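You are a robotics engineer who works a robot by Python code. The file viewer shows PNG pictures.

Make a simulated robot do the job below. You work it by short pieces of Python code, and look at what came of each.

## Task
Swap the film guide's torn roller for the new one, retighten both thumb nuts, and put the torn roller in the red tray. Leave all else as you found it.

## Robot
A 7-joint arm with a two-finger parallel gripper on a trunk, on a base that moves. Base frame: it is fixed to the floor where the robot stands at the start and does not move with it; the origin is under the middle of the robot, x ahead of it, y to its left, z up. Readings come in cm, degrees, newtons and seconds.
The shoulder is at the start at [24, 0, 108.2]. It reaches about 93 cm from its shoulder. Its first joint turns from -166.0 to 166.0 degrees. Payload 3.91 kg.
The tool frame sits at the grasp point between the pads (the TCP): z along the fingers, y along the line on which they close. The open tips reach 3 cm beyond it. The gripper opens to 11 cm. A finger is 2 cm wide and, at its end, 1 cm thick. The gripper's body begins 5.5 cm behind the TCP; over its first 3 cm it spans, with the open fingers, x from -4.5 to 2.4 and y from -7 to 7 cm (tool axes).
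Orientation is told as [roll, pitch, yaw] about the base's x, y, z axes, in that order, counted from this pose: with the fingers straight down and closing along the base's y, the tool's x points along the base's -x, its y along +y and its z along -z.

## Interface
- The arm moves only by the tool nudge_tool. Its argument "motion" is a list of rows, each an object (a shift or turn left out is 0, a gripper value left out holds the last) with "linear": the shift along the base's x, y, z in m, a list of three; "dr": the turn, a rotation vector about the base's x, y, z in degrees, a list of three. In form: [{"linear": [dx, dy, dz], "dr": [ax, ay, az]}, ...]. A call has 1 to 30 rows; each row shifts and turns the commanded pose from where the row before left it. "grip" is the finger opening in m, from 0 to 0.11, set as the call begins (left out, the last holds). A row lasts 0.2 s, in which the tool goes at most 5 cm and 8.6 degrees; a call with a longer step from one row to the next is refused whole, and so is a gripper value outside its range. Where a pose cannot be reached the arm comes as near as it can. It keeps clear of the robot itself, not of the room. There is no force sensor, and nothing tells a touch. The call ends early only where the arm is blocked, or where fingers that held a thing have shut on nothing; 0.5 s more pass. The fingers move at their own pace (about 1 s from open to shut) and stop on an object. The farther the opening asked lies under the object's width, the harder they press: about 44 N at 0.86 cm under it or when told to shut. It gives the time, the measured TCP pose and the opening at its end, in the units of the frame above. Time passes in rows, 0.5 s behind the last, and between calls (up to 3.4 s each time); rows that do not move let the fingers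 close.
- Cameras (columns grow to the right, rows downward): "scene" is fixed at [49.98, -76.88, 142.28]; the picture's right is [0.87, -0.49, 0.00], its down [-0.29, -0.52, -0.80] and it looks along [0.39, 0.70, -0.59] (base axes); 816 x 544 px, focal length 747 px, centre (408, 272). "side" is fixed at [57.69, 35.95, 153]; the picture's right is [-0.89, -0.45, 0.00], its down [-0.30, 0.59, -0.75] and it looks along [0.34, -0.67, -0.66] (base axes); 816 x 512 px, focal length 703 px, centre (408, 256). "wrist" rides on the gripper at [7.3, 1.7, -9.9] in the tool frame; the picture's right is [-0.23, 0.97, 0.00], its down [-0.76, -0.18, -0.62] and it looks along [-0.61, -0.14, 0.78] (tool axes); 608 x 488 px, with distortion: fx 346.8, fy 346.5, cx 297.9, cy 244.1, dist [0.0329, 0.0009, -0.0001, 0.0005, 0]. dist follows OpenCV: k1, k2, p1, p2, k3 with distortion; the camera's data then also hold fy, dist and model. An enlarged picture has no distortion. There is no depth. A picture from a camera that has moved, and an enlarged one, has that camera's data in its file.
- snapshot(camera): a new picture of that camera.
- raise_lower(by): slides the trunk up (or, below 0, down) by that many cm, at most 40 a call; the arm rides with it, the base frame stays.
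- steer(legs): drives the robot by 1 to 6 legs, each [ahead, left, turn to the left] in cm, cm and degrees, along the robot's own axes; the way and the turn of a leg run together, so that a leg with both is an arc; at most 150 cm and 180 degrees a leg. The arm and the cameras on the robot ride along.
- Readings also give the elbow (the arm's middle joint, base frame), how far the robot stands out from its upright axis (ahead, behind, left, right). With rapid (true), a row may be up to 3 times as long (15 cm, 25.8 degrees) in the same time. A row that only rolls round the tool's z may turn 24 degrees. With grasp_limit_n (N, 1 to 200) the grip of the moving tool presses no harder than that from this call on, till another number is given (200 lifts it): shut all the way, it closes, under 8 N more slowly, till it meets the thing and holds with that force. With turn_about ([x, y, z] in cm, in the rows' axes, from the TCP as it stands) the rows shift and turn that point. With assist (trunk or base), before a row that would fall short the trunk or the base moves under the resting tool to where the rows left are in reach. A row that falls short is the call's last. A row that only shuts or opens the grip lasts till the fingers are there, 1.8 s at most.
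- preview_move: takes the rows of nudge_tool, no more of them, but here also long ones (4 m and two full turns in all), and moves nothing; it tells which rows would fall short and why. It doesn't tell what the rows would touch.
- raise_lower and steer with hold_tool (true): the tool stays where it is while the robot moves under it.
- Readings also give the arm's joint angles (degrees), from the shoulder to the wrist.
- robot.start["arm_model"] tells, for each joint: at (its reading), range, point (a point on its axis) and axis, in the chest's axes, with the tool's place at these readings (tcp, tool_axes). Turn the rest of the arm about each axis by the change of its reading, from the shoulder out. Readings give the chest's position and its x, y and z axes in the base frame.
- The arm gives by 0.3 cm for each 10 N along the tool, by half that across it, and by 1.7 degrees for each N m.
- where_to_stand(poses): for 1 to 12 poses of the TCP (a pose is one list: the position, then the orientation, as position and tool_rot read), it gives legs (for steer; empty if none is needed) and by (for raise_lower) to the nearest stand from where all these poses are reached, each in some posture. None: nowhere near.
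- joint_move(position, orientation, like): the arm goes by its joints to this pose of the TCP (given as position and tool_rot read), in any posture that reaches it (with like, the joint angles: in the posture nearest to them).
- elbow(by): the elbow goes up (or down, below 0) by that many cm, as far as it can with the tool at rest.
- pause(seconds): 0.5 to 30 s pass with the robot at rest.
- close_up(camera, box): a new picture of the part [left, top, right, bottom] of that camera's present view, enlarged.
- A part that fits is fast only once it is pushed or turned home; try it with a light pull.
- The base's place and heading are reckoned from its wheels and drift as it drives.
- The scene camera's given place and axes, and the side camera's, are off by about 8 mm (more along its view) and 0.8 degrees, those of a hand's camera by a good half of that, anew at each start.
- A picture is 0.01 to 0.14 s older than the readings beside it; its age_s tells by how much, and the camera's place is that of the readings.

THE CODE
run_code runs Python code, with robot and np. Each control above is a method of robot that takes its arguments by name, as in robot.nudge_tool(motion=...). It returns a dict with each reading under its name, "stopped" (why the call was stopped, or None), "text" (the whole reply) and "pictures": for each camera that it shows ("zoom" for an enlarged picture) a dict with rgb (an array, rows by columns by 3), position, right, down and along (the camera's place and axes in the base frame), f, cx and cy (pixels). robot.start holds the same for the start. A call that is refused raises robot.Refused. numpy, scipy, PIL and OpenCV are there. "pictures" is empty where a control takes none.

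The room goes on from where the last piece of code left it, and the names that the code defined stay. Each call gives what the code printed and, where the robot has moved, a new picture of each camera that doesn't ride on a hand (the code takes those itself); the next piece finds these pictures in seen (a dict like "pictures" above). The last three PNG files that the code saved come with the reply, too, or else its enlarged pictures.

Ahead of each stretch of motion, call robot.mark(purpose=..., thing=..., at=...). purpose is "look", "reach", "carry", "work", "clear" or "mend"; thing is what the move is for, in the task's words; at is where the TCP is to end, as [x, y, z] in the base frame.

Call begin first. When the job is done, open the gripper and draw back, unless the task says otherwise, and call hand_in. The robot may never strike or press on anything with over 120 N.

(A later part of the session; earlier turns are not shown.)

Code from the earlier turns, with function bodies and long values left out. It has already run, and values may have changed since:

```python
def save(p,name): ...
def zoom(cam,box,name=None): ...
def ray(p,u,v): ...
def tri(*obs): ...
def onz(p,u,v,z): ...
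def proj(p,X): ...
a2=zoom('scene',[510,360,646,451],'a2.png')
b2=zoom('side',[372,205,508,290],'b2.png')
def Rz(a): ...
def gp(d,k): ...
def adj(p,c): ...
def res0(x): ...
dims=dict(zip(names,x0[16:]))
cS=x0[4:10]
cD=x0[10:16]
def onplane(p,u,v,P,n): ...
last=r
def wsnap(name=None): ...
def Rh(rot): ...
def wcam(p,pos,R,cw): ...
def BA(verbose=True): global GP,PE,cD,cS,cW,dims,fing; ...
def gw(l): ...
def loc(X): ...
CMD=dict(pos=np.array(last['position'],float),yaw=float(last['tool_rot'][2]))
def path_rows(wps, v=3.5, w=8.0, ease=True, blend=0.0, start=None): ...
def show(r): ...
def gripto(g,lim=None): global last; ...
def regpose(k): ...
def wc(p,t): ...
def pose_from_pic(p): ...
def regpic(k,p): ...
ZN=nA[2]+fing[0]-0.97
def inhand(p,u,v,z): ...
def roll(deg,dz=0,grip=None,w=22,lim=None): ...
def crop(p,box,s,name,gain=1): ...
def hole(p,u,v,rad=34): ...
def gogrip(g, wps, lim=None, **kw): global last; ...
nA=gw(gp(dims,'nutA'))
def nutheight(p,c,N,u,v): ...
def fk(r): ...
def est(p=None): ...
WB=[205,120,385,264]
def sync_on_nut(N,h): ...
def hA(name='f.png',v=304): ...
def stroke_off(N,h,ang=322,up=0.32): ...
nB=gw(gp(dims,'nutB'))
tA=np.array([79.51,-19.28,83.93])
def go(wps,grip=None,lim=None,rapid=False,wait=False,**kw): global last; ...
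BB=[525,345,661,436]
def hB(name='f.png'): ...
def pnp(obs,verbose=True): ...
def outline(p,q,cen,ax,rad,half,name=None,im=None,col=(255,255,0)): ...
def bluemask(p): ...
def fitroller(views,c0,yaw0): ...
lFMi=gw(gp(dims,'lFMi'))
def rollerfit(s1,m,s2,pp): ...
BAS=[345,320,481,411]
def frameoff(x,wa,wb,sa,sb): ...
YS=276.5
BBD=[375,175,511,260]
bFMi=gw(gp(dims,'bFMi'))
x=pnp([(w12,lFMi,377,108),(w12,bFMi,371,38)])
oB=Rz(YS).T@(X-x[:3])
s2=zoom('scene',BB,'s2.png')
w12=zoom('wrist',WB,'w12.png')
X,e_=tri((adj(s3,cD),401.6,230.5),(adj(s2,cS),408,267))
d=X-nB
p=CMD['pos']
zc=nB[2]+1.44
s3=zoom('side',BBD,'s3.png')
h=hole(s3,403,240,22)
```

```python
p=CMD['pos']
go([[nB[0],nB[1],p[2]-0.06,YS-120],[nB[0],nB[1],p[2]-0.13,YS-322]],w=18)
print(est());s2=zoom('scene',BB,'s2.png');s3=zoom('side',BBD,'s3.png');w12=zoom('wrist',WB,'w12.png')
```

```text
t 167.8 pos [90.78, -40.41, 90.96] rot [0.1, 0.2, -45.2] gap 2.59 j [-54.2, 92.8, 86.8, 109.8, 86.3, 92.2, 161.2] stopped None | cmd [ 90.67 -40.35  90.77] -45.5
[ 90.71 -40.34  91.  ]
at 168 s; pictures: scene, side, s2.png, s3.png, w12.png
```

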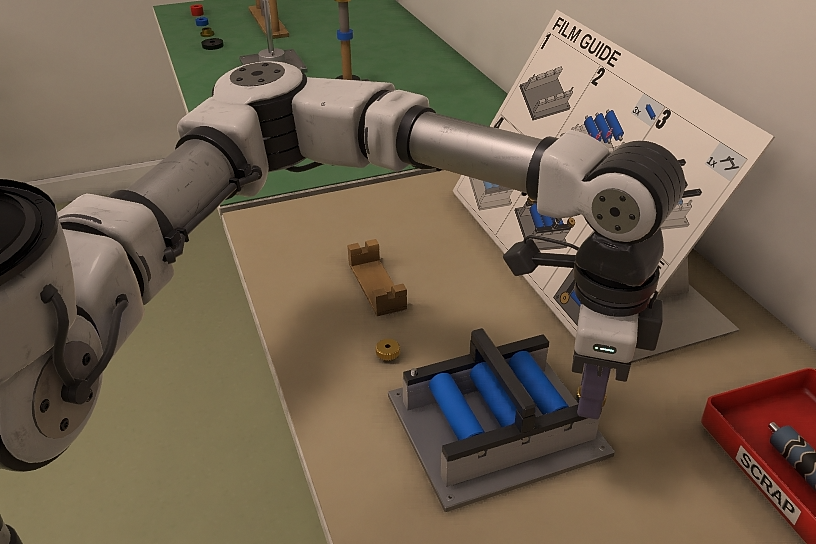

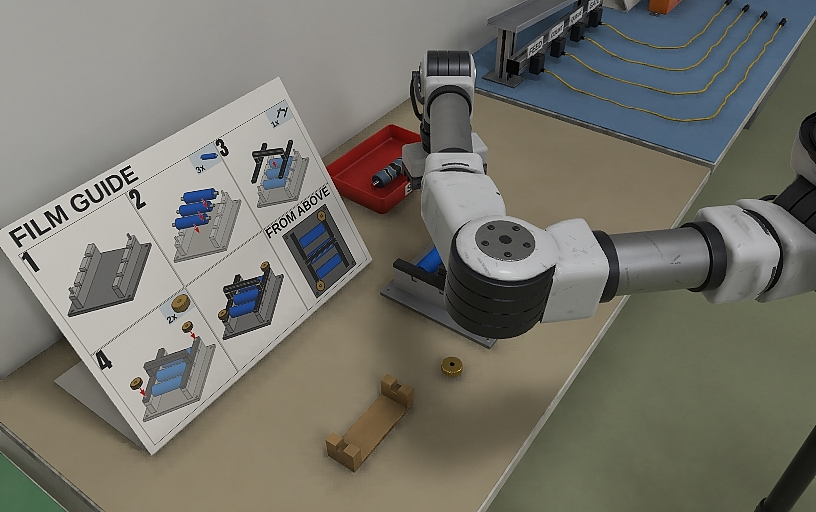

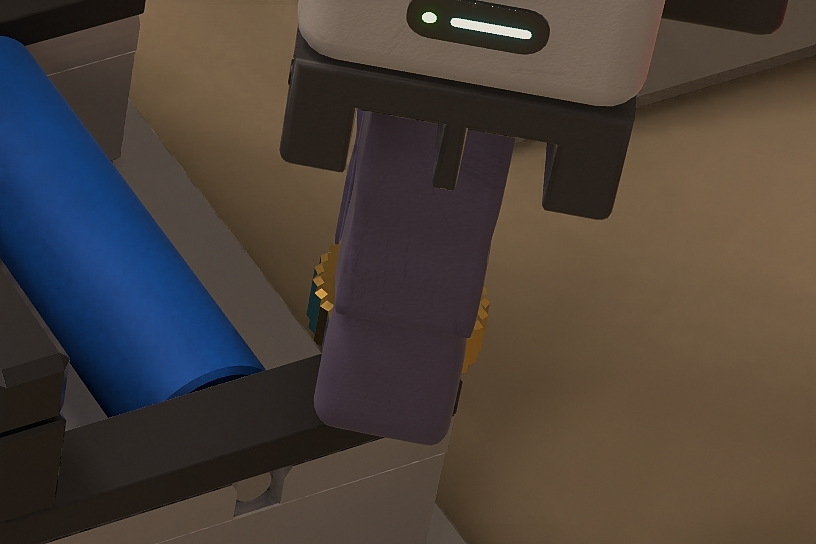

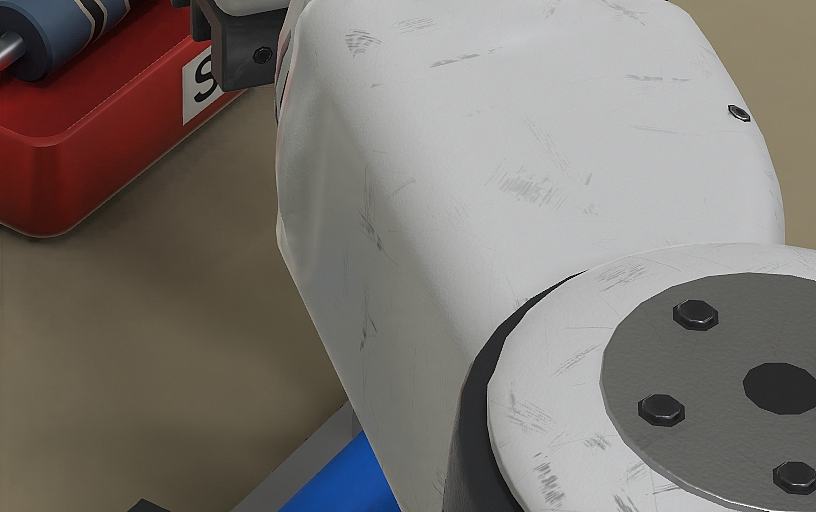

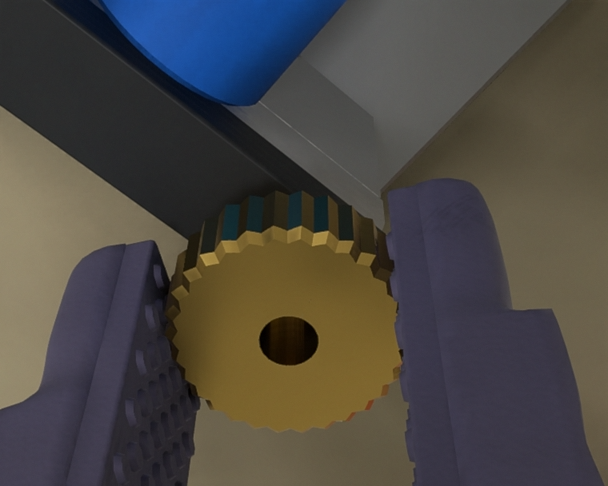

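```python
gogrip(3.7,[[nB[0],nB[1],zc+0.4,CMD['yaw']+322]],w=23)
print(hB(),est());s3=zoom('side',BBD,'s3.png');h=hole(s3,404,244,22);print(h,nutheight(s3,cD,nB,*h[:2]))
```

```text
t 172.1 pos [90.81, -40.52, 90.81] rot [0.1, 0.0, -83.5] gap 3.66 j [-54.0, 103.4, 94.8, 110.0, 79.0, 81.0, -159.4] stopped None | cmd [ 90.67 -40.35  90.95] 276.5
(np.float64(0.39), np.float32(152.5)) [ 90.72 -40.41  90.77]
(404.42490842490844, 244.40763997906856, 318.5) (0.397, array([0.79, 0.03]))
at 172 s; pictures: scene, side, f.png, s3.png
```

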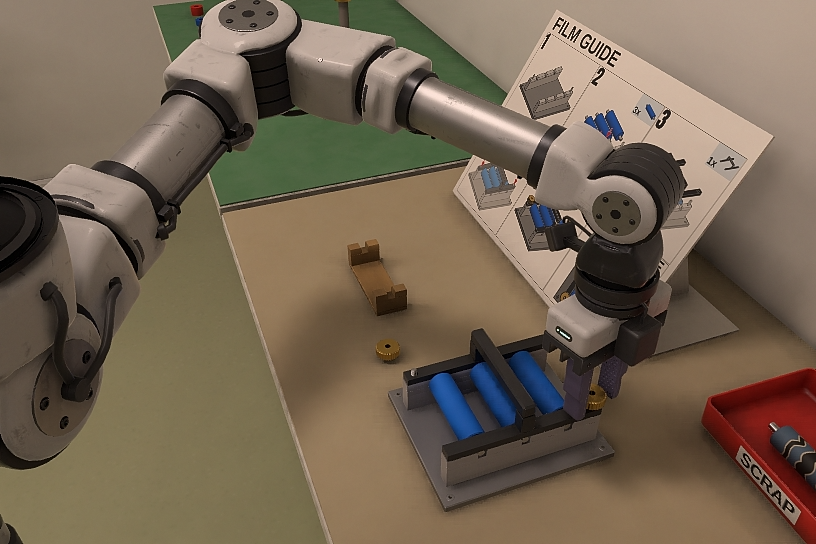

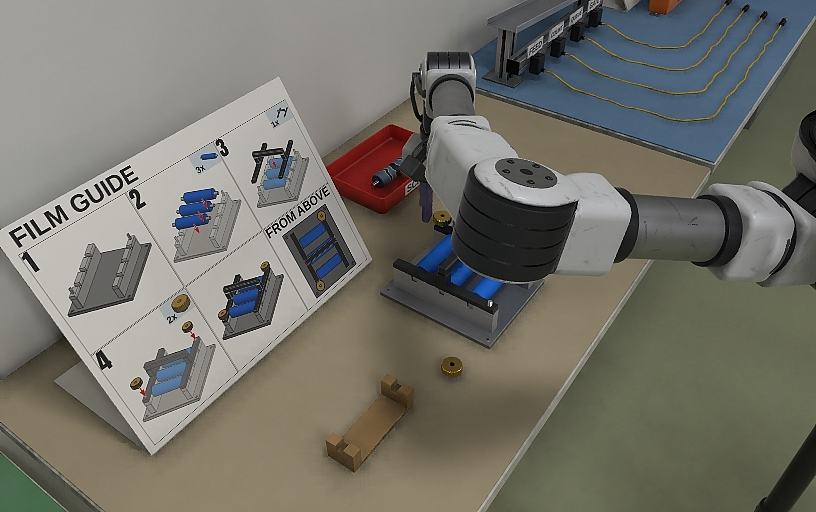

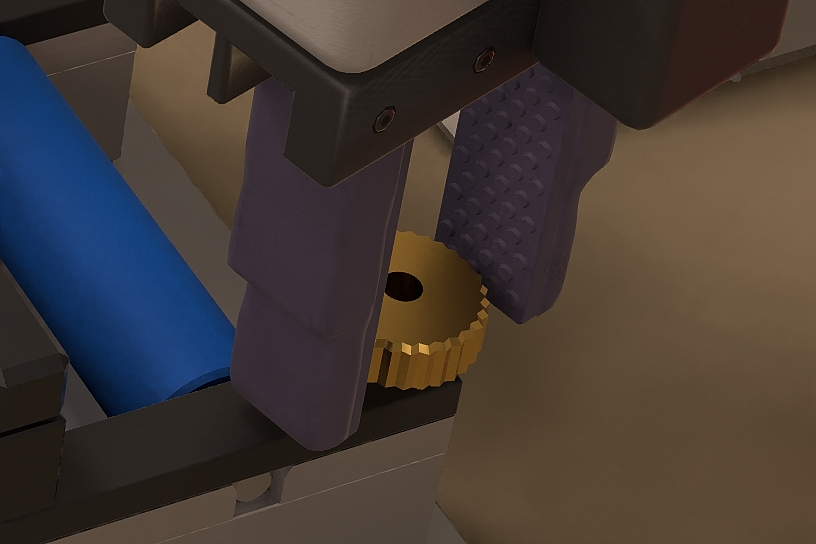

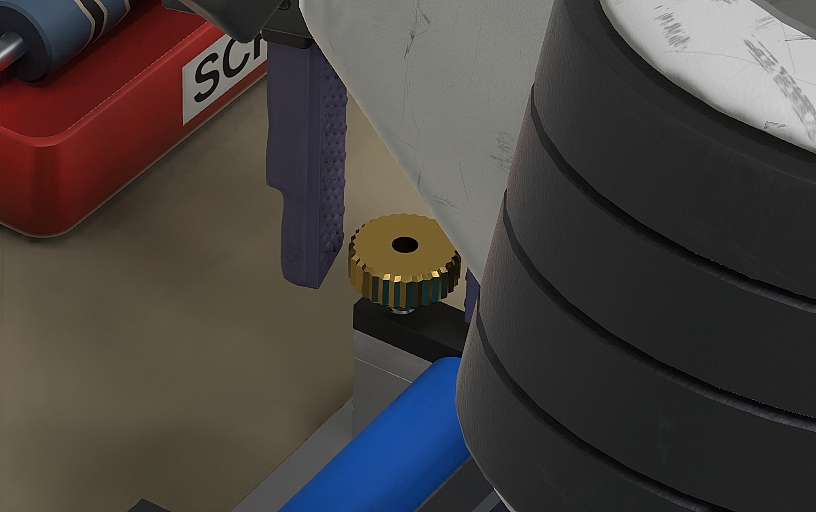

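```python
baseB=nutheight(b2,cD,nB,*hole(b2,423,77,22)[:2])[0];baseBS=nutheight(a2,cS,nB,*hole(a2,488,214,30)[:2])[0];print('seated reading',baseB,baseBS)
def hBs(hexp,name='s3.png'):
    s3=zoom('side',BBD,name);u,v=proj(adj(s3,cD),nB+[0,0,hexp]);h=hole(s3,u,v,22);return nutheight(s3,cD,nB,*h[:2])[0]-baseB,h[2]
def stroke_on(N,h,ang=322):
    c=CMD['pos'].copy();sync_on_nut(N,h);CMD['pos']=0.5*(c+CMD['pos'])
    z=CMD['pos'][2];y=CMD['yaw']
    r=gogrip(0,[[N[0],N[1],z-0.02,y-60],[N[0],N[1],z-0.09,y-ang]],w=22)
    assert not r['stopped']
    r=gogrip(3.7,[[N[0],N[1],ZN+h-0.09,y]],w=23)
    assert not r['stopped']
h=0.397-baseB
for k in range(4):
    stroke_on(nB,h)
    hs,a=hBs(h-0.09);hh=hB()[0];print(k,'height',hs,a,hh)
    hn_=hs if 290<a<345 else hh
    if abs(hn_-(h-0.0894))>0.035: print('odd');break
    h=hn_
```

```text
seated reading -0.011 -0.003
est [ 90.72 -40.41  90.77] hole 283 343 2318.5 nut in hand [-0.05 -0.03 -1.25] true [ 90.71 -40.4   90.77]
t 176.3 pos [90.85, -40.46, 90.73] rot [0.1, -0.2, -45.6] gap 2.62 j [-54.2, 91.8, 86.8, 110.0, 87.3, 92.4, 161.4] stopped None | cmd [ 90.67 -40.35  90.77] -45.5
t 180.6 pos [90.86, -40.38, 90.72] rot [0.0, -0.1, -83.1] gap 3.71 j [-54.2, 102.6, 94.3, 110.0, 79.5, 81.6, -159.6] stopped None | cmd [ 90.67 -40.35  90.96] 276.5
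0 height 0.317 318.5 0.31
est [ 90.72 -40.34  90.71] hole 285 340 2299.5 nut in hand [-0.06 -0.01 -1.28] true [ 90.69 -40.41  90.71]
t 184.9 pos [90.78, -40.37, 90.69] rot [-0.1, -0.1, -45.6] gap 2.63 j [-54.3, 91.5, 86.8, 110.0, 87.4, 92.3, 161.5] stopped None | cmd [ 90.67 -40.35  90.74] -45.5
t 189.1 pos [90.76, -40.33, 90.9] rot [0.1, 0.1, -83.4] gap 3.71 j [-54.3, 102.9, 94.2, 110.3, 79.5, 81.6, -159.7] stopped None | cmd [ 90.67 -40.35  90.87] 276.5
1 height 0.231 323.5 0.22
est [ 90.66 -40.3   90.84] hole 292 339 2269.0 nut in hand [ 0.08  0.03 -1.5 ] true [ 90.63 -40.28  90.84]
t 193.4 pos [90.74, -40.44, 90.74] rot [-0.3, 0.2, -45.3] gap 2.57 j [-54.1, 92.3, 86.9, 109.7, 86.6, 92.3, 161.4] stopped None | cmd [ 90.67 -40.35  90.77] -45.5
t 197.4 pos [90.84, -40.37, 90.76] rot [0.1, 0.0, -83.3] gap 3.68 j [-54.1, 102.1, 94.0, 110.0, 80.1, 82.2, -159.7] stopped None | cmd [ 90.67 -40.35  90.78] 276.5
2 height 0.14100000000000001 324.0 0.13
est [ 90.75 -40.34  90.7 ] hole 280 339 2269.5 nut in hand [ 0.02 -0.09 -1.45] true [ 90.76 -40.32  90.7 ]
t 201.7 pos [90.68, -40.43, 90.63] rot [0.0, -0.1, -45.4] gap 2.59 j [-54.3, 92.2, 86.8, 110.0, 86.9, 92.2, 161.2] stopped None | cmd [ 90.67 -40.35  90.65] -45.5
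t 205.8 pos [90.69, -40.42, 90.58] rot [0.1, 0.0, -83.4] gap 3.7 j [-54.2, 101.8, 93.9, 110.1, 80.3, 82.3, -159.7] stopped None | cmd [ 90.67 -40.35  90.69] 276.5
3 height 0.053000000000000005 304.5 0.04
at 206 s; pictures: scene, side, s3.png, f.png
```

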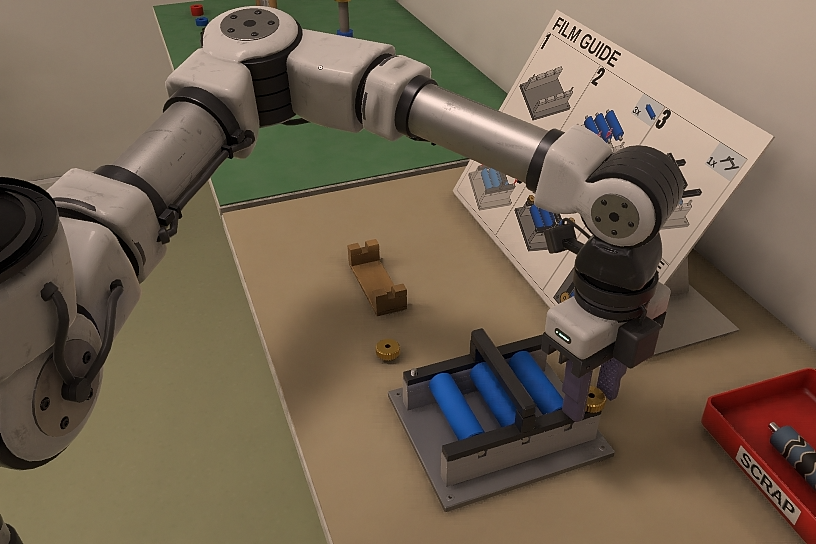

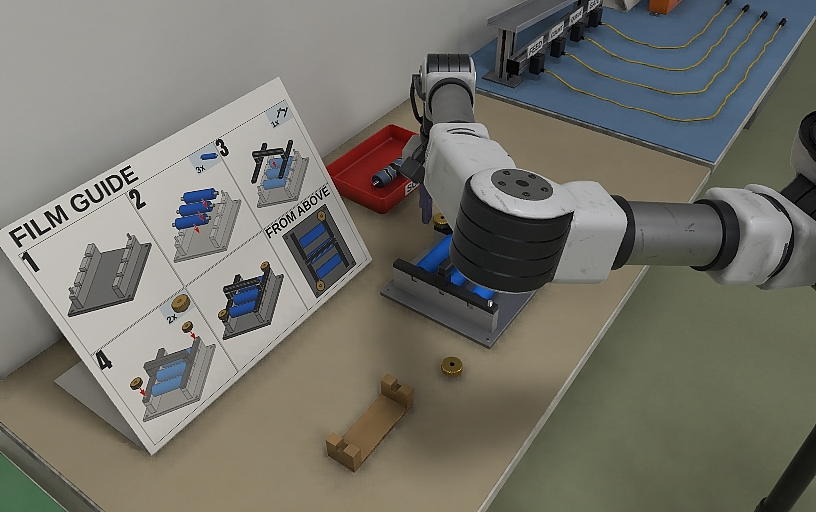

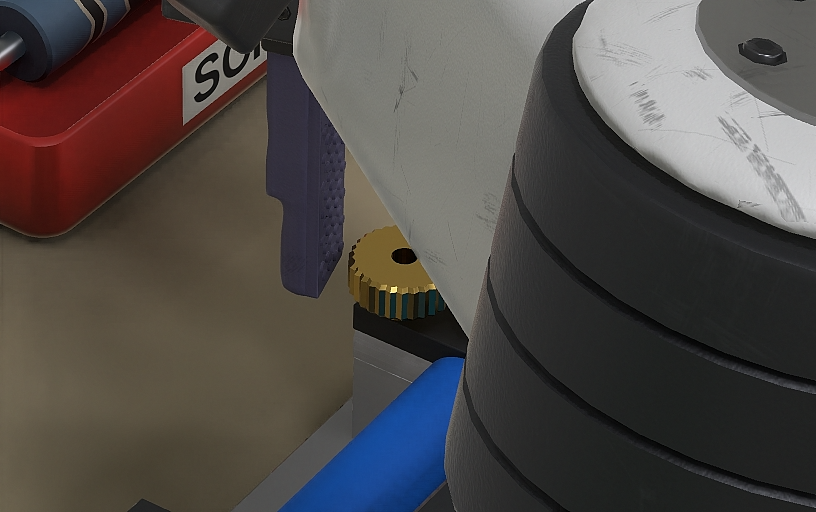

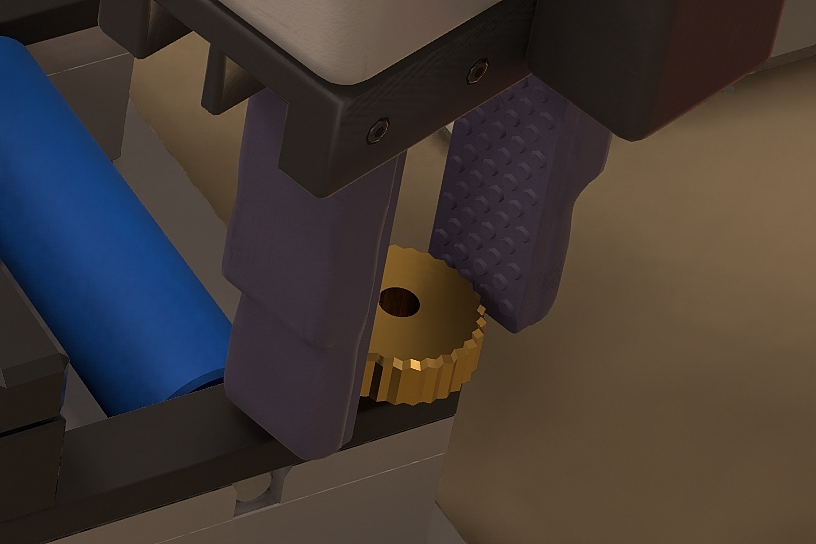

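```python
from scipy.ndimage import map_coordinates
def knurl(p,dn=1.45,N=None):
    u,v,a=hole(p,287,338,58);o=inhand(p,u,v,-dn);q=wcam(p,np.zeros(3),np.eye(3),cW)
    A=np.radians(np.arange(-55,55,0.5));im=np.asarray(p['rgb']).astype(float)
    pts=np.array([proj(q,o+[1.335*np.cos(t),1.335*np.sin(t),-0.1]) for t in A])
    ch=[map_coordinates(im[:,:,c],[pts[:,1],pts[:,0]],order=1) for c in range(3)]
    s=(ch[0]-ch[2])/(ch[0]+ch[2]+1);s=s-np.polyval(np.polyfit(A,s,3),A);s*=np.hanning(len(s))
    if N is None: return {n:round(abs((s*np.exp(1j*n*A)).sum()),2) for n in range(22,36,2)}
    z=(s*np.exp(1j*N*A)).sum();return round(np.degrees(np.angle(z))/N,2),round(abs(z),2),(round(u,1),round(v,1))
def lag():
    p=zoom('wrist',WB);yy=0.5*(last['tool_rot'][2]+pose_from_pic(p)[1][2]) if abs(last['tool_rot'][2])<178 else last['tool_rot'][2]
    return round((yy-CMD['yaw']+180)%360-180,2),p
c=CMD['pos'].copy();k0=sync_on_nut(nB,0.05);CMD['pos']=0.5*(c+CMD['pos']);print(knurl(k0));save(k0,'k0.png')
z=CMD['pos'][2];y0=CMD['yaw']
gogrip(0,[[nB[0],nB[1],z-0.02,y0-60],[nB[0],nB[1],z-0.05,y0-175]],w=16)
l,k1=lag();save(k1,'k1.png');print('lag',l,knurl(k1),knurl(k0,N=28),knurl(k1,N=28))
```

```text
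est [ 90.68 -40.38  90.56] hole 287 341 2279.0 nut in hand [ 0.03 -0.01 -1.4 ] true [ 90.67 -40.32  90.56]
{22: np.float64(0.22), 24: np.float64(0.51), 26: np.float64(2.06), 28: np.float64(4.91), 30: np.float64(6.59), 32: np.float64(5.56), 34: np.float64(3.02)}
t 209.3 pos [90.81, -40.51, 90.54] rot [0.0, 0.0, 101.4] gap 2.62 j [-54.3, 94.3, 88.9, 109.9, 85.4, 89.6, 14.7] stopped None | cmd [ 90.67 -40.35  90.57] 101.5
lag -0.04 {22: np.float64(1.24), 24: np.float64(2.42), 26: np.float64(3.06), 28: np.float64(5.07), 30: np.float64(7.66), 32: np.float64(7.38), 34: np.float64(4.5)} (np.float64(3.32), np.float64(4.91), (287.2, 341.1)) (np.float64(1.37), np.float64(5.07), (287.4, 340.4))
at 209 s; pictures: scene, side, k0.png, k1.png
```

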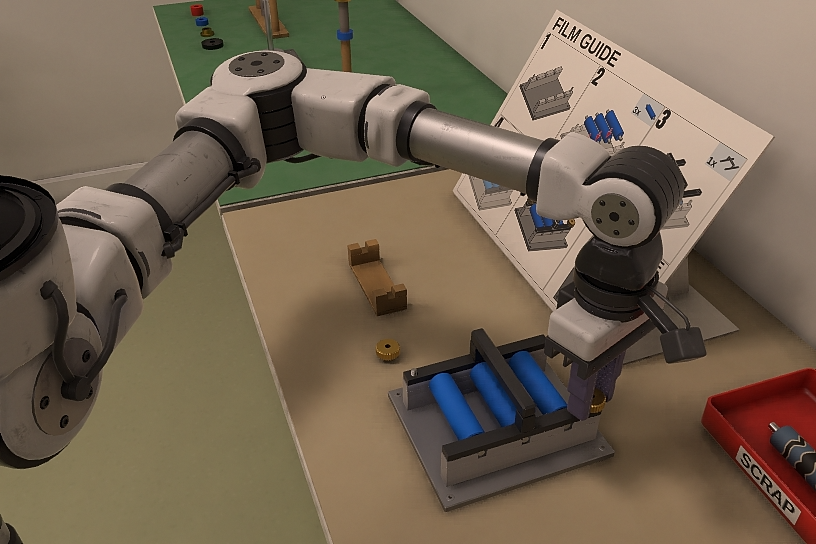

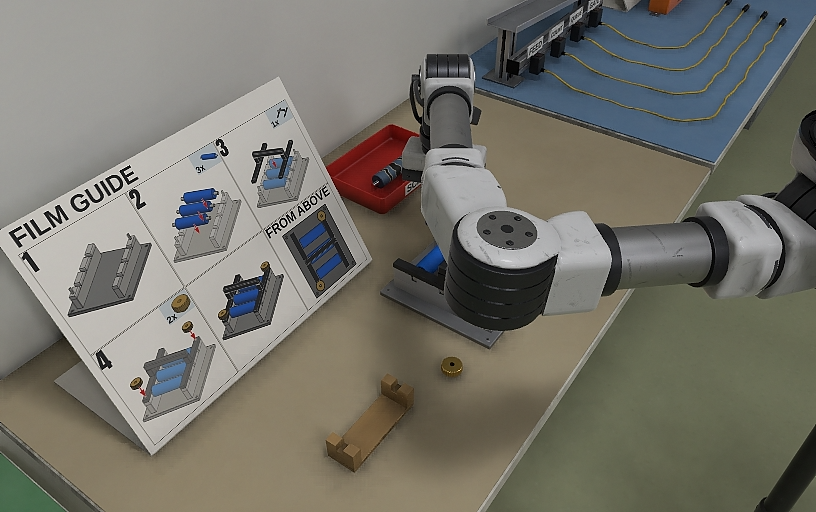

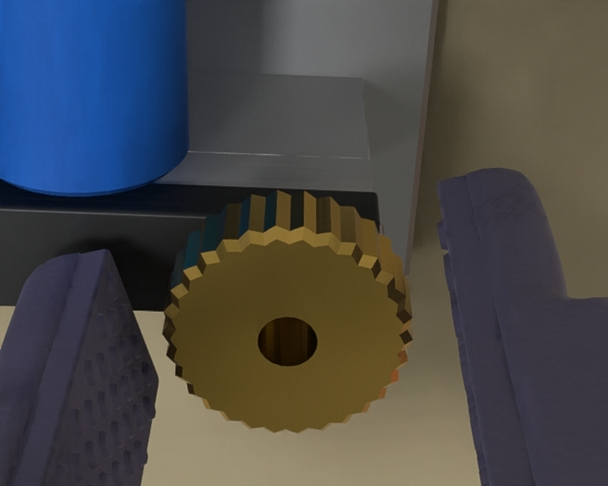

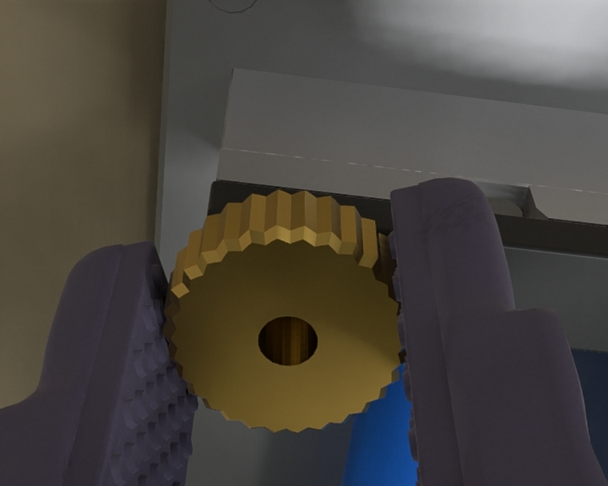

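```python
def knurl(p,dn=1.45,N=30):
    u,v,a=hole(p,287,338,58);o=inhand(p,u,v,-dn);q=wcam(p,np.zeros(3),np.eye(3),cW)
    A=np.radians(np.arange(-55,55,0.5));im=np.asarray(p['rgb']).astype(float)
    pts=np.array([proj(q,o+[1.335*np.cos(t),1.335*np.sin(t),-0.1]) for t in A])
    ch=[map_coordinates(im[:,:,c],[pts[:,1],pts[:,0]],order=1) for c in range(3)]
    s=np.clip((ch[0]-ch[2])/(ch[0]+ch[2]+1),0.1,1);s=s-np.polyval(np.polyfit(A,s,3),A);s*=np.hanning(len(s))
    z=(s*np.exp(1j*N*A)).sum();return round(float(np.degrees(np.angle(z))/N),2),round(float(abs(z)),2),(round(u,1),round(v,1))
print(knurl(k0),knurl(k1))
roll(-22,w=6)
l,k2=lag();save(k2,'k2.png');print('lag',l,knurl(k2))
```

```text
(3.19, 6.59, (287.2, 341.1)) (2.23, 6.36, (287.4, 340.4))
t 210.6 pos [90.8, -40.52, 90.53] rot [0.0, 0.0, 79.5] gap 2.62 j [-54.3, 93.9, 88.6, 109.9, 85.7, 90.0, 36.5] stopped None | cmd [ 90.67 -40.35  90.57] 79.5
lag 0.05 (2.62, 5.34, (287.6, 340.5))
at 211 s; pictures: scene, side, k2.png
```

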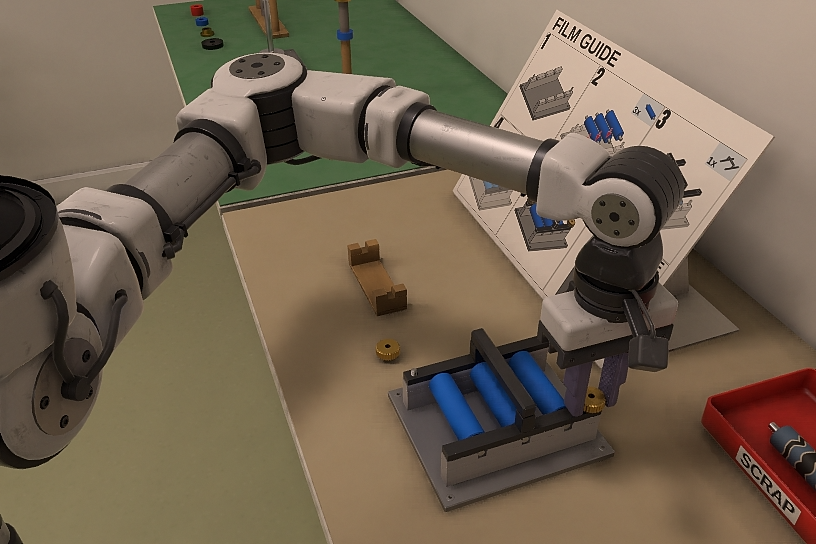

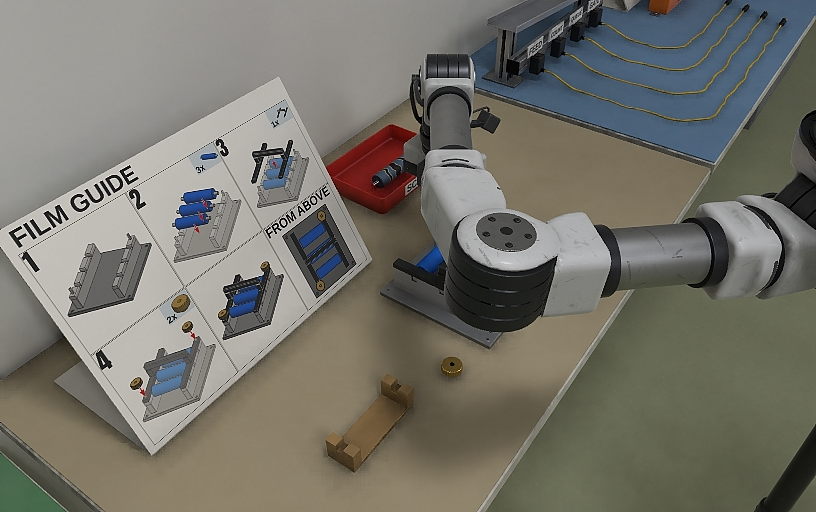

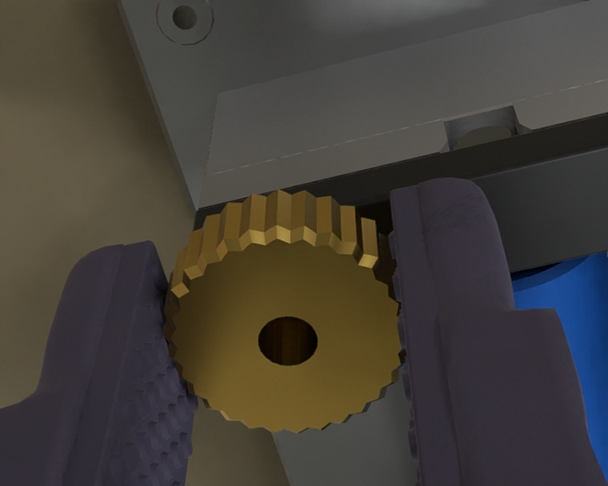

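```python
def hscene(N,box,name='s2.png'):
    p=zoom('scene',box,name);u,v=proj(adj(p,cS),N);h=hole(p,u,v,27);return nutheight(p,cS,N,*h[:2]),h[2]
print(hscene(nB,BB))
ph0=2.5
for i in range(3):
    roll(-17,w=6)
    l,k2=lag();save(k2,'k2_%d.png'%i);kn=knurl(k2);print('turned',y0-CMD['yaw'],'lag',l,kn,hscene(nB,BB,None))
    if l>0.35 or abs((kn[0]-ph0+6)%12-6)>1.5: break
```

```text
((-0.004, array([1.22, 0.24])), 943.5)
t 211.7 pos [90.8, -40.52, 90.53] rot [0.1, 0.1, 63.1] gap 2.62 j [-54.3, 93.7, 88.4, 109.9, 85.9, 90.3, 52.9] stopped None | cmd [ 90.67 -40.35  90.57] 62.5
turned 214.0 lag 0.62 (3.31, 4.13, (287.5, 340.5)) ((-0.006, array([1.32, 0.26])), 937.0)
at 212 s; pictures: scene, side, s2.png, k2_0.png
```

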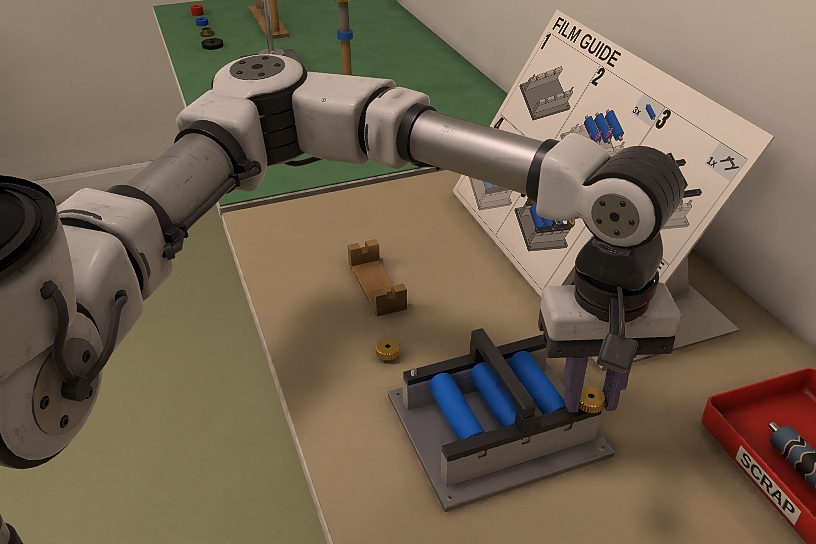

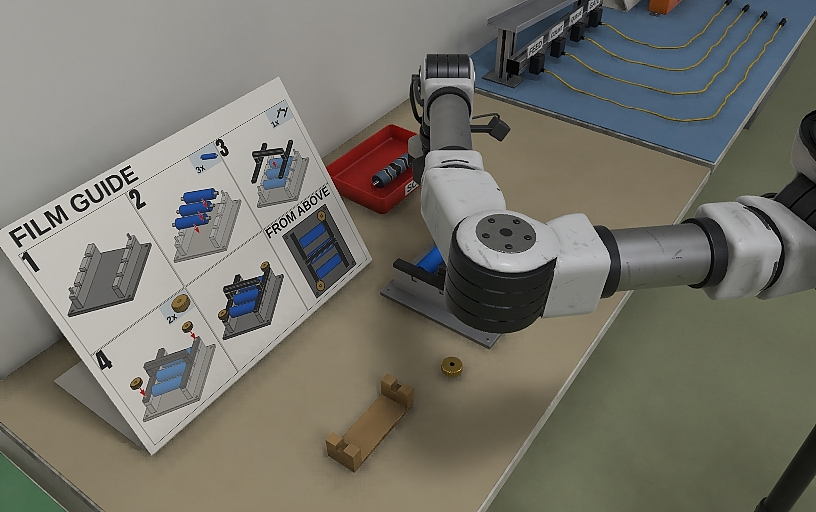

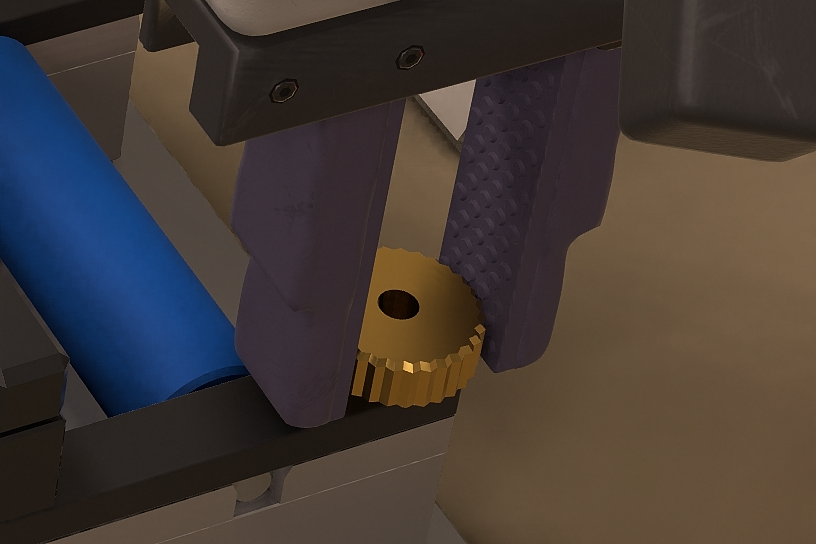

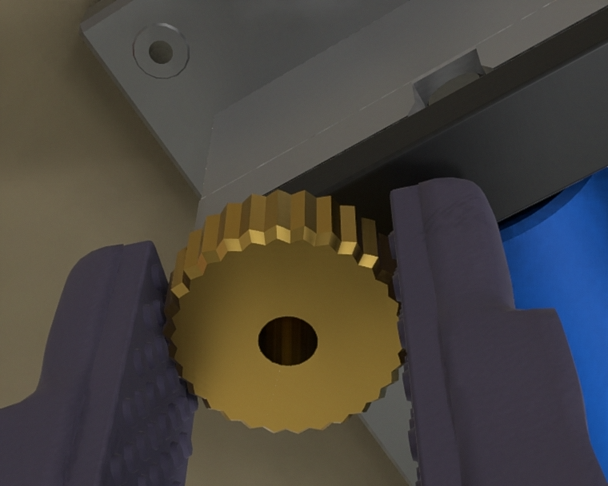

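```python
roll(-9,w=4)
l,k3=lag();save(k3,'k3.png');print('turned',y0-CMD['yaw'],'lag',l,knurl(k3),hscene(nB,BB))
```

```text
t 212.7 pos [90.82, -40.49, 90.53] rot [0.1, 0.1, 54.2] gap 2.63 j [-54.3, 93.5, 88.3, 109.9, 86.0, 90.4, 61.8] stopped None | cmd [ 90.67 -40.35  90.57] 53.5
turned 223.0 lag 0.76 (-5.7, 4.29, (286.7, 337.9)) ((-0.007, array([1.33, 0.27])), 938.0)
at 213 s; pictures: scene, side, k3.png, s2.png
```

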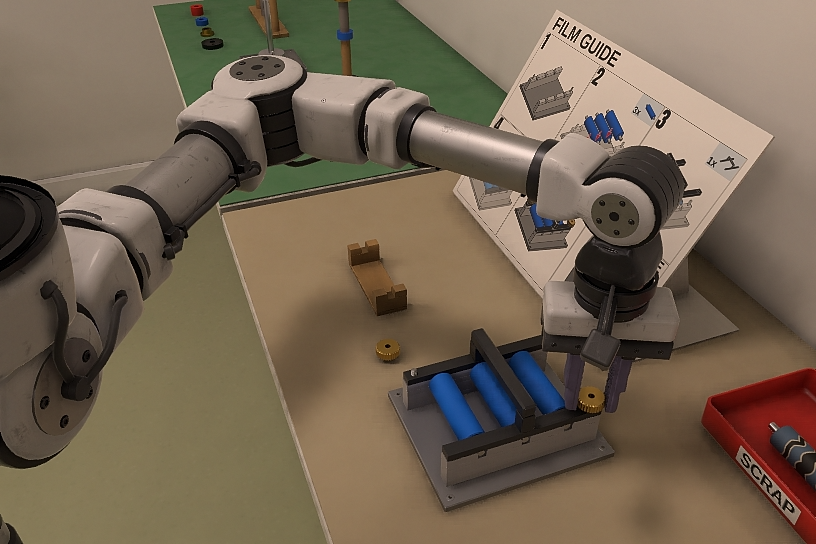

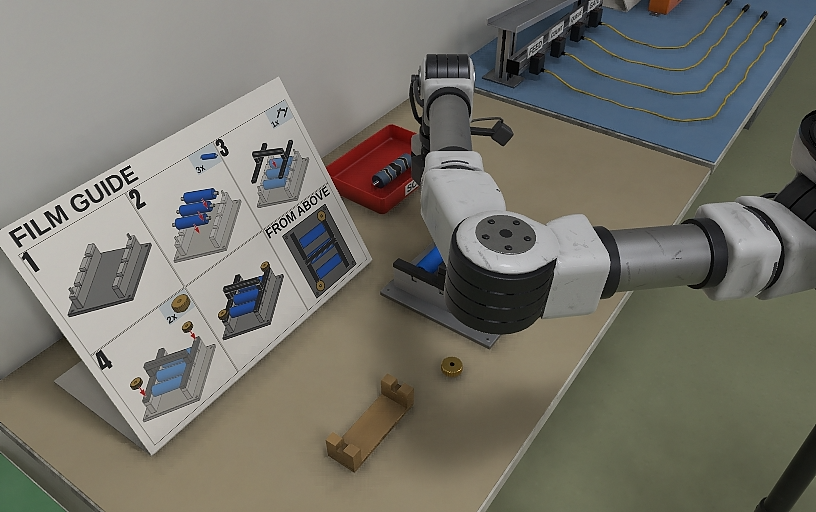

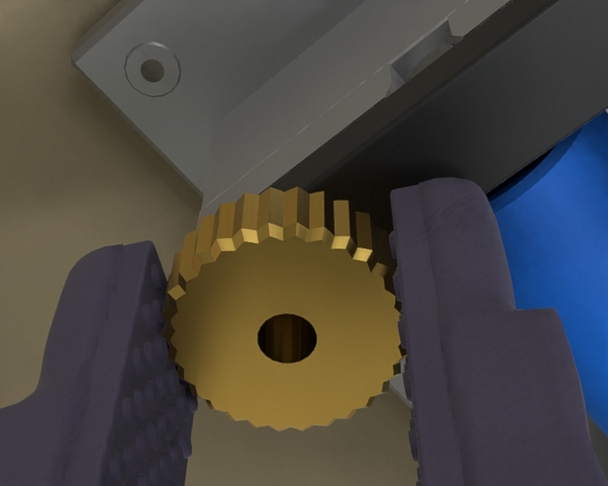

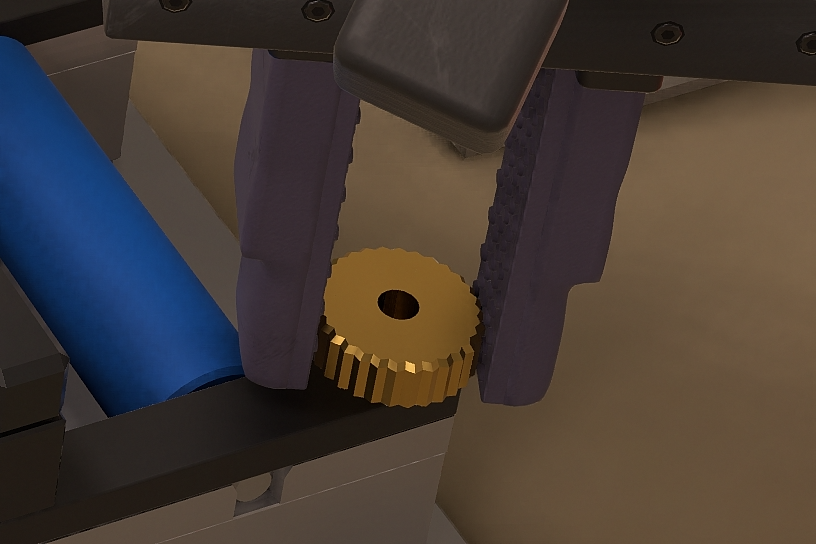

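```python
robot.mark(purpose='clear',thing='far thumb nut',at=[nB[0],nB[1],96])
gripto(4.0)
print(hscene(nB,BB))
YA=280
robot.mark(purpose='reach',thing='near thumb nut',at=[tA[0],tA[1],85.38])
p=CMD['pos'];y=CMD['yaw']
go([[p[0],p[1],96.5,y+10],[tA[0],tA[1],96.5,YA-20],[tA[0],tA[1],87.3,YA]],w=20,v=2.5,blend=2.5,rapid=True)
w12=zoom('wrist',WB,'w12.png');e=est(w12);print(e)
u,v=proj(wcam(w12,e,Rz(YA),cW),tA);h=hole(w12,u,v,52);o=inhand(w12,h[0],h[1],83.93-e[2]);print(u,v,h,o,tA-Rz(YA)@o)
```

```text
t 213.4 pos [90.82, -40.49, 90.53] rot [0.0, 0.2, 53.7] gap 4.04 j [-54.3, 93.5, 88.3, 109.9, 86.0, 90.4, 62.4] stopped None | cmd [ 90.67 -40.35  90.57] 53.5
((-0.007, array([1.33, 0.27])), 938.0)
t 217.3 pos [79.6, -19.33, 87.11] rot [-0.3, 0.0, -80.0] gap 4.04 j [-92.1, 105.4, 98.5, 128.0, 82.6, 74.2, -141.9] stopped None | cmd [ 79.51 -19.28  87.3 ] 280.0
[ 79.55 -19.31  87.18]
286.69324255131914 251.3074597560753 (288.4010256410256, 249.19538461538463, 1950.0) [-0.06 -0.01 -3.25] [ 79.53 -19.34  87.18]
at 217 s; pictures: scene, side, s2.png, w12.png
```

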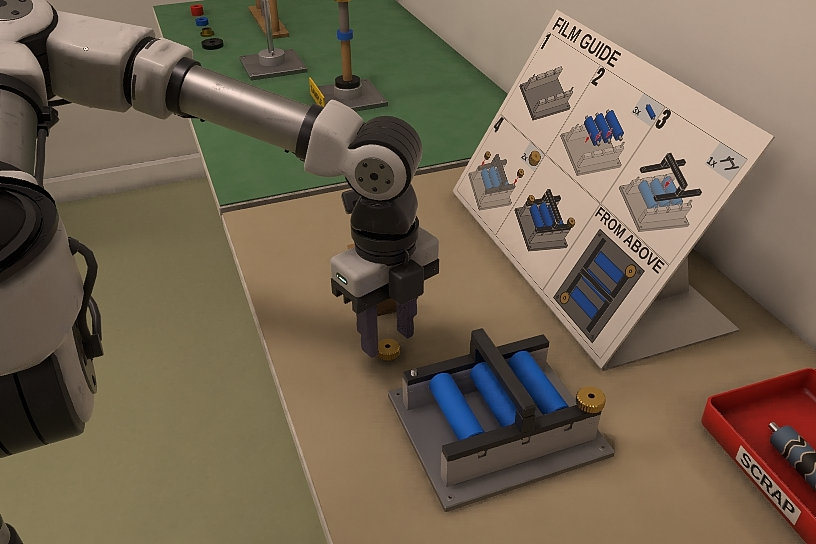

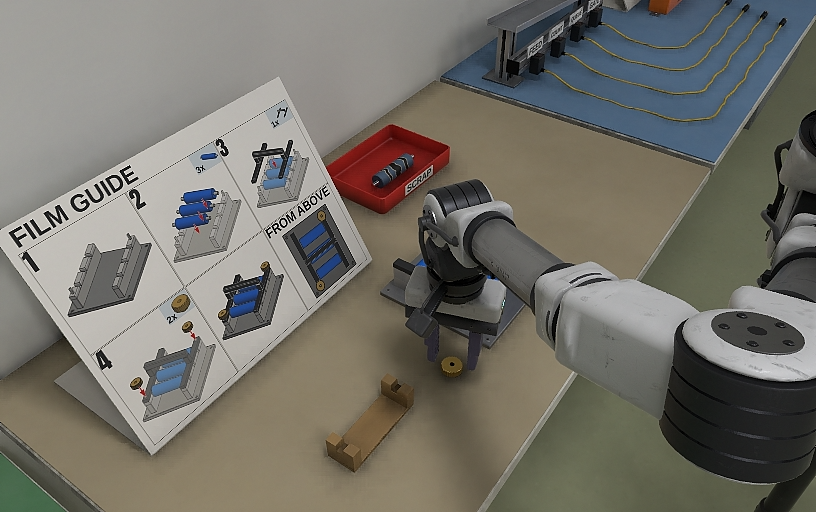

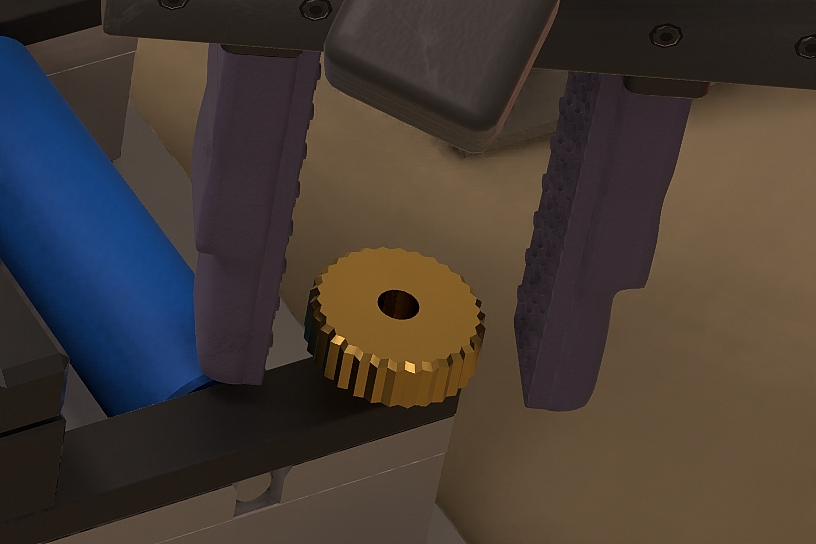

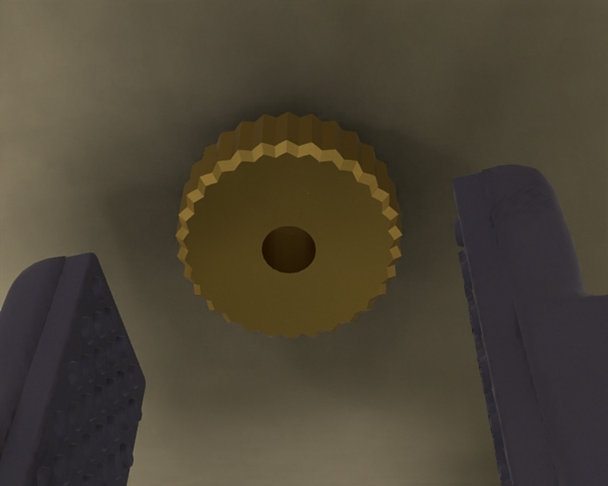

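```python
t=tA-Rz(YA)@o;CMD['pos']=0.7*t+0.3*CMD['pos']
go([[tA[0],tA[1],85.38,YA]],v=1.0)
gripto(0)
w12=zoom('wrist',WB);e=est(w12);h=hole(w12,288,335,58);dn=0.5*(e[2]+85.38)-83.93;oA=inhand(w12,h[0],h[1],-dn);print(e,h,oA)
robot.mark(purpose='carry',thing='near thumb nut',at=[nA[0],nA[1],nA[2]+0.5+dn])
tg=nA-Rz(YA)@oA
p=CMD['pos']
go([[p[0],p[1],93.5,YA],[tg[0],tg[1],93.8,YA],[tg[0],tg[1],tg[2]+1.15,YA]],v=2.5,blend=1.5)
BAD=[420,245,556,330]
def nutA_off(hexp):
    s1=zoom('scene',BAS,'s1.png');s3=zoom('side',BAD,'s3.png')
    Xe=est()+Rz(CMD['yaw'])@oA
    a=hole(s1,*proj(adj(s1,cS),Xe),26);a=hole(s1,a[0],a[1],23);b=hole(s3,*proj(adj(s3,cD),Xe),28);b=hole(s3,b[0],b[1],24)
    X,e_=tri((adj(s1,cS),*a[:2]),(adj(s3,cD),*b[:2]));print(a,b,'off',X-nA,e_,'by readings',Xe-nA);return X
X=nutA_off(1.15)
```

```text
t 218.3 pos [79.66, -19.25, 85.39] rot [-0.2, 0.1, -80.1] gap 4.04 j [-91.5, 104.2, 101.0, 127.8, 85.0, 72.9, -142.4] stopped None | cmd [ 79.51 -19.28  85.38] 280.0
t 219.3 pos [79.66, -19.26, 85.39] rot [-0.2, 0.1, -80.1] gap 2.6 j [-91.5, 104.2, 101.0, 127.8, 85.0, 72.9, -142.4] stopped None | cmd [ 79.51 -19.28  85.38] 280.0
[ 79.6  -19.22  85.36] (286.94611445112446, 333.0044533511467, 2245.5) [-0.05  0.01 -1.44]
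t 222.2 pos [78.02, -27.97, 91.79] rot [-0.1, 0.1, -79.9] gap 2.6 j [-84.9, 111.0, 91.4, 134.4, 75.5, 74.6, -155.6] stopped None | cmd [ 78.02 -28.    91.7 ] 280.0
(410.90894005393073, 211.26903132130263, 803.5) (428.67014613778707, 274.08455114822544, 479.0) off [-0.02  0.03  1.09] [0.02, 0.02] by readings [0.01 0.13 1.15]
at 222 s; pictures: scene, side, s1.png, s3.png
```

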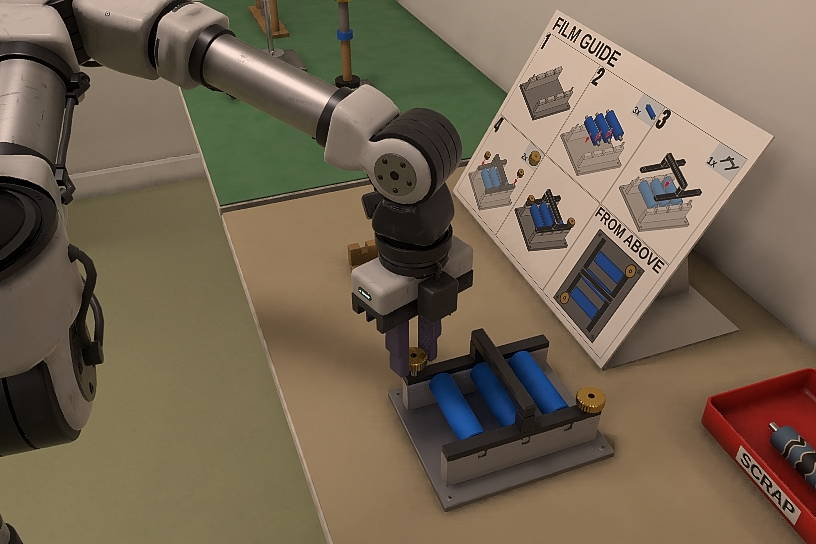

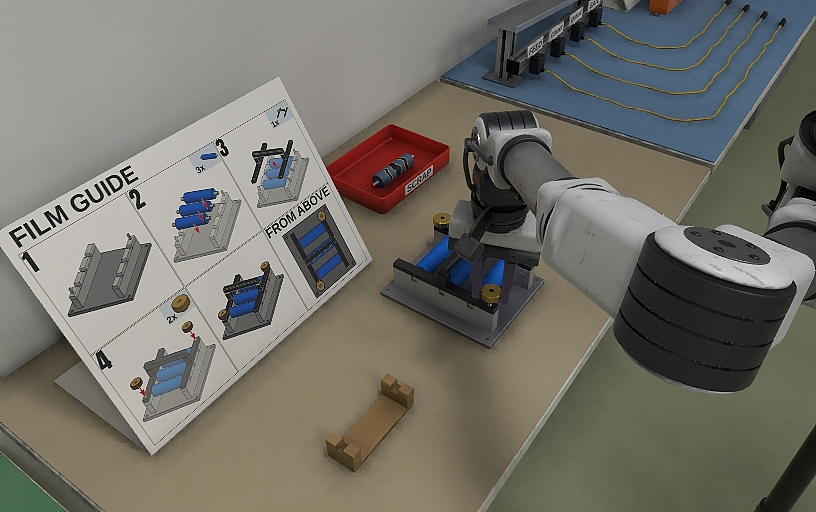

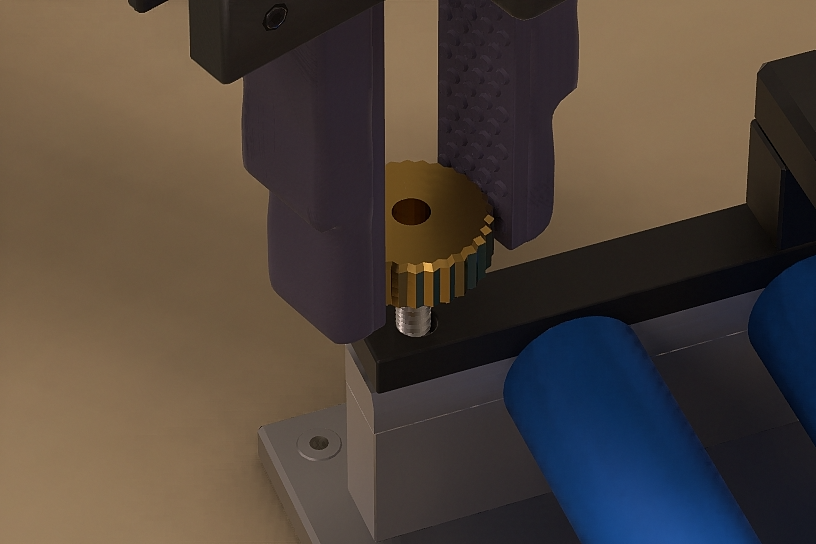

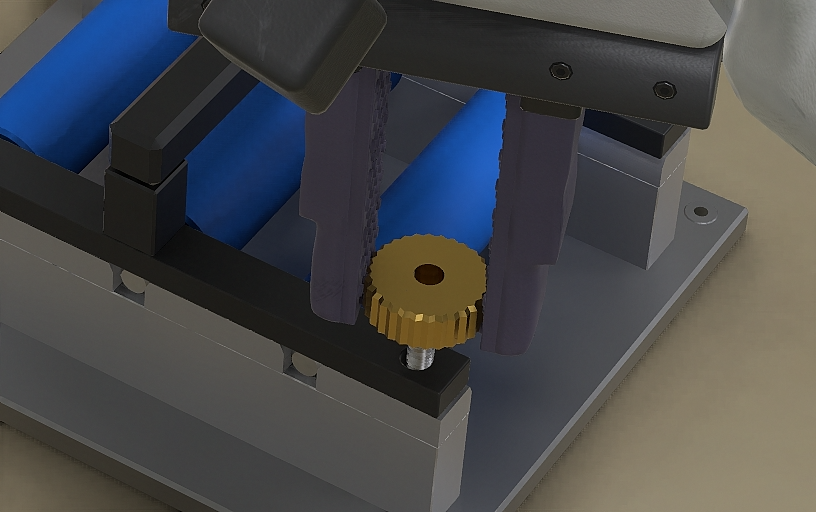

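```python
CMD['pos']=X-Rz(YA)@oA;p=CMD['pos'];zc=nA[2]+dn
robot.mark(purpose='work',thing='near thumb nut',at=[nA[0],nA[1],zc])
go([[p[0],p[1],zc+0.35,YA]],v=0.3)
X=nutA_off(0.5);d=X-nA
assert np.linalg.norm(d[:2])<0.07 and 0.44<d[2]<0.56
p=CMD['pos']
go([[nA[0],nA[1],p[2]-0.06,YA-120],[nA[0],nA[1],p[2]-0.13,YA-322]],w=18)
print(hA(v=296),est())
```

```text
t 223.3 pos [78.11, -27.9, 91.1] rot [-0.2, 0.0, -80.0] gap 2.59 j [-84.6, 110.6, 92.4, 134.5, 76.4, 74.1, -155.7] stopped None | cmd [ 78.01 -27.97  90.9 ] 280.0
(412.80041666666665, 237.86395833333333, 800.0) (426.17848578280234, 292.8273381294964, 486.5) off [0.  0.  0.5] [0.02, 0.02] by readings [0.01 0.14 0.55]
t 227.5 pos [78.03, -27.88, 90.99] rot [-0.2, 0.1, -41.7] gap 2.59 j [-84.2, 91.7, 84.5, 134.4, 84.7, 92.7, 163.0] stopped None | cmd [ 78.02 -27.95  90.77] -42.0
(0.429, array([6.12, 0.62])) [ 78.02 -27.84  90.99]
at 227 s; pictures: scene, side, s1.png, s3.png, f.png
```

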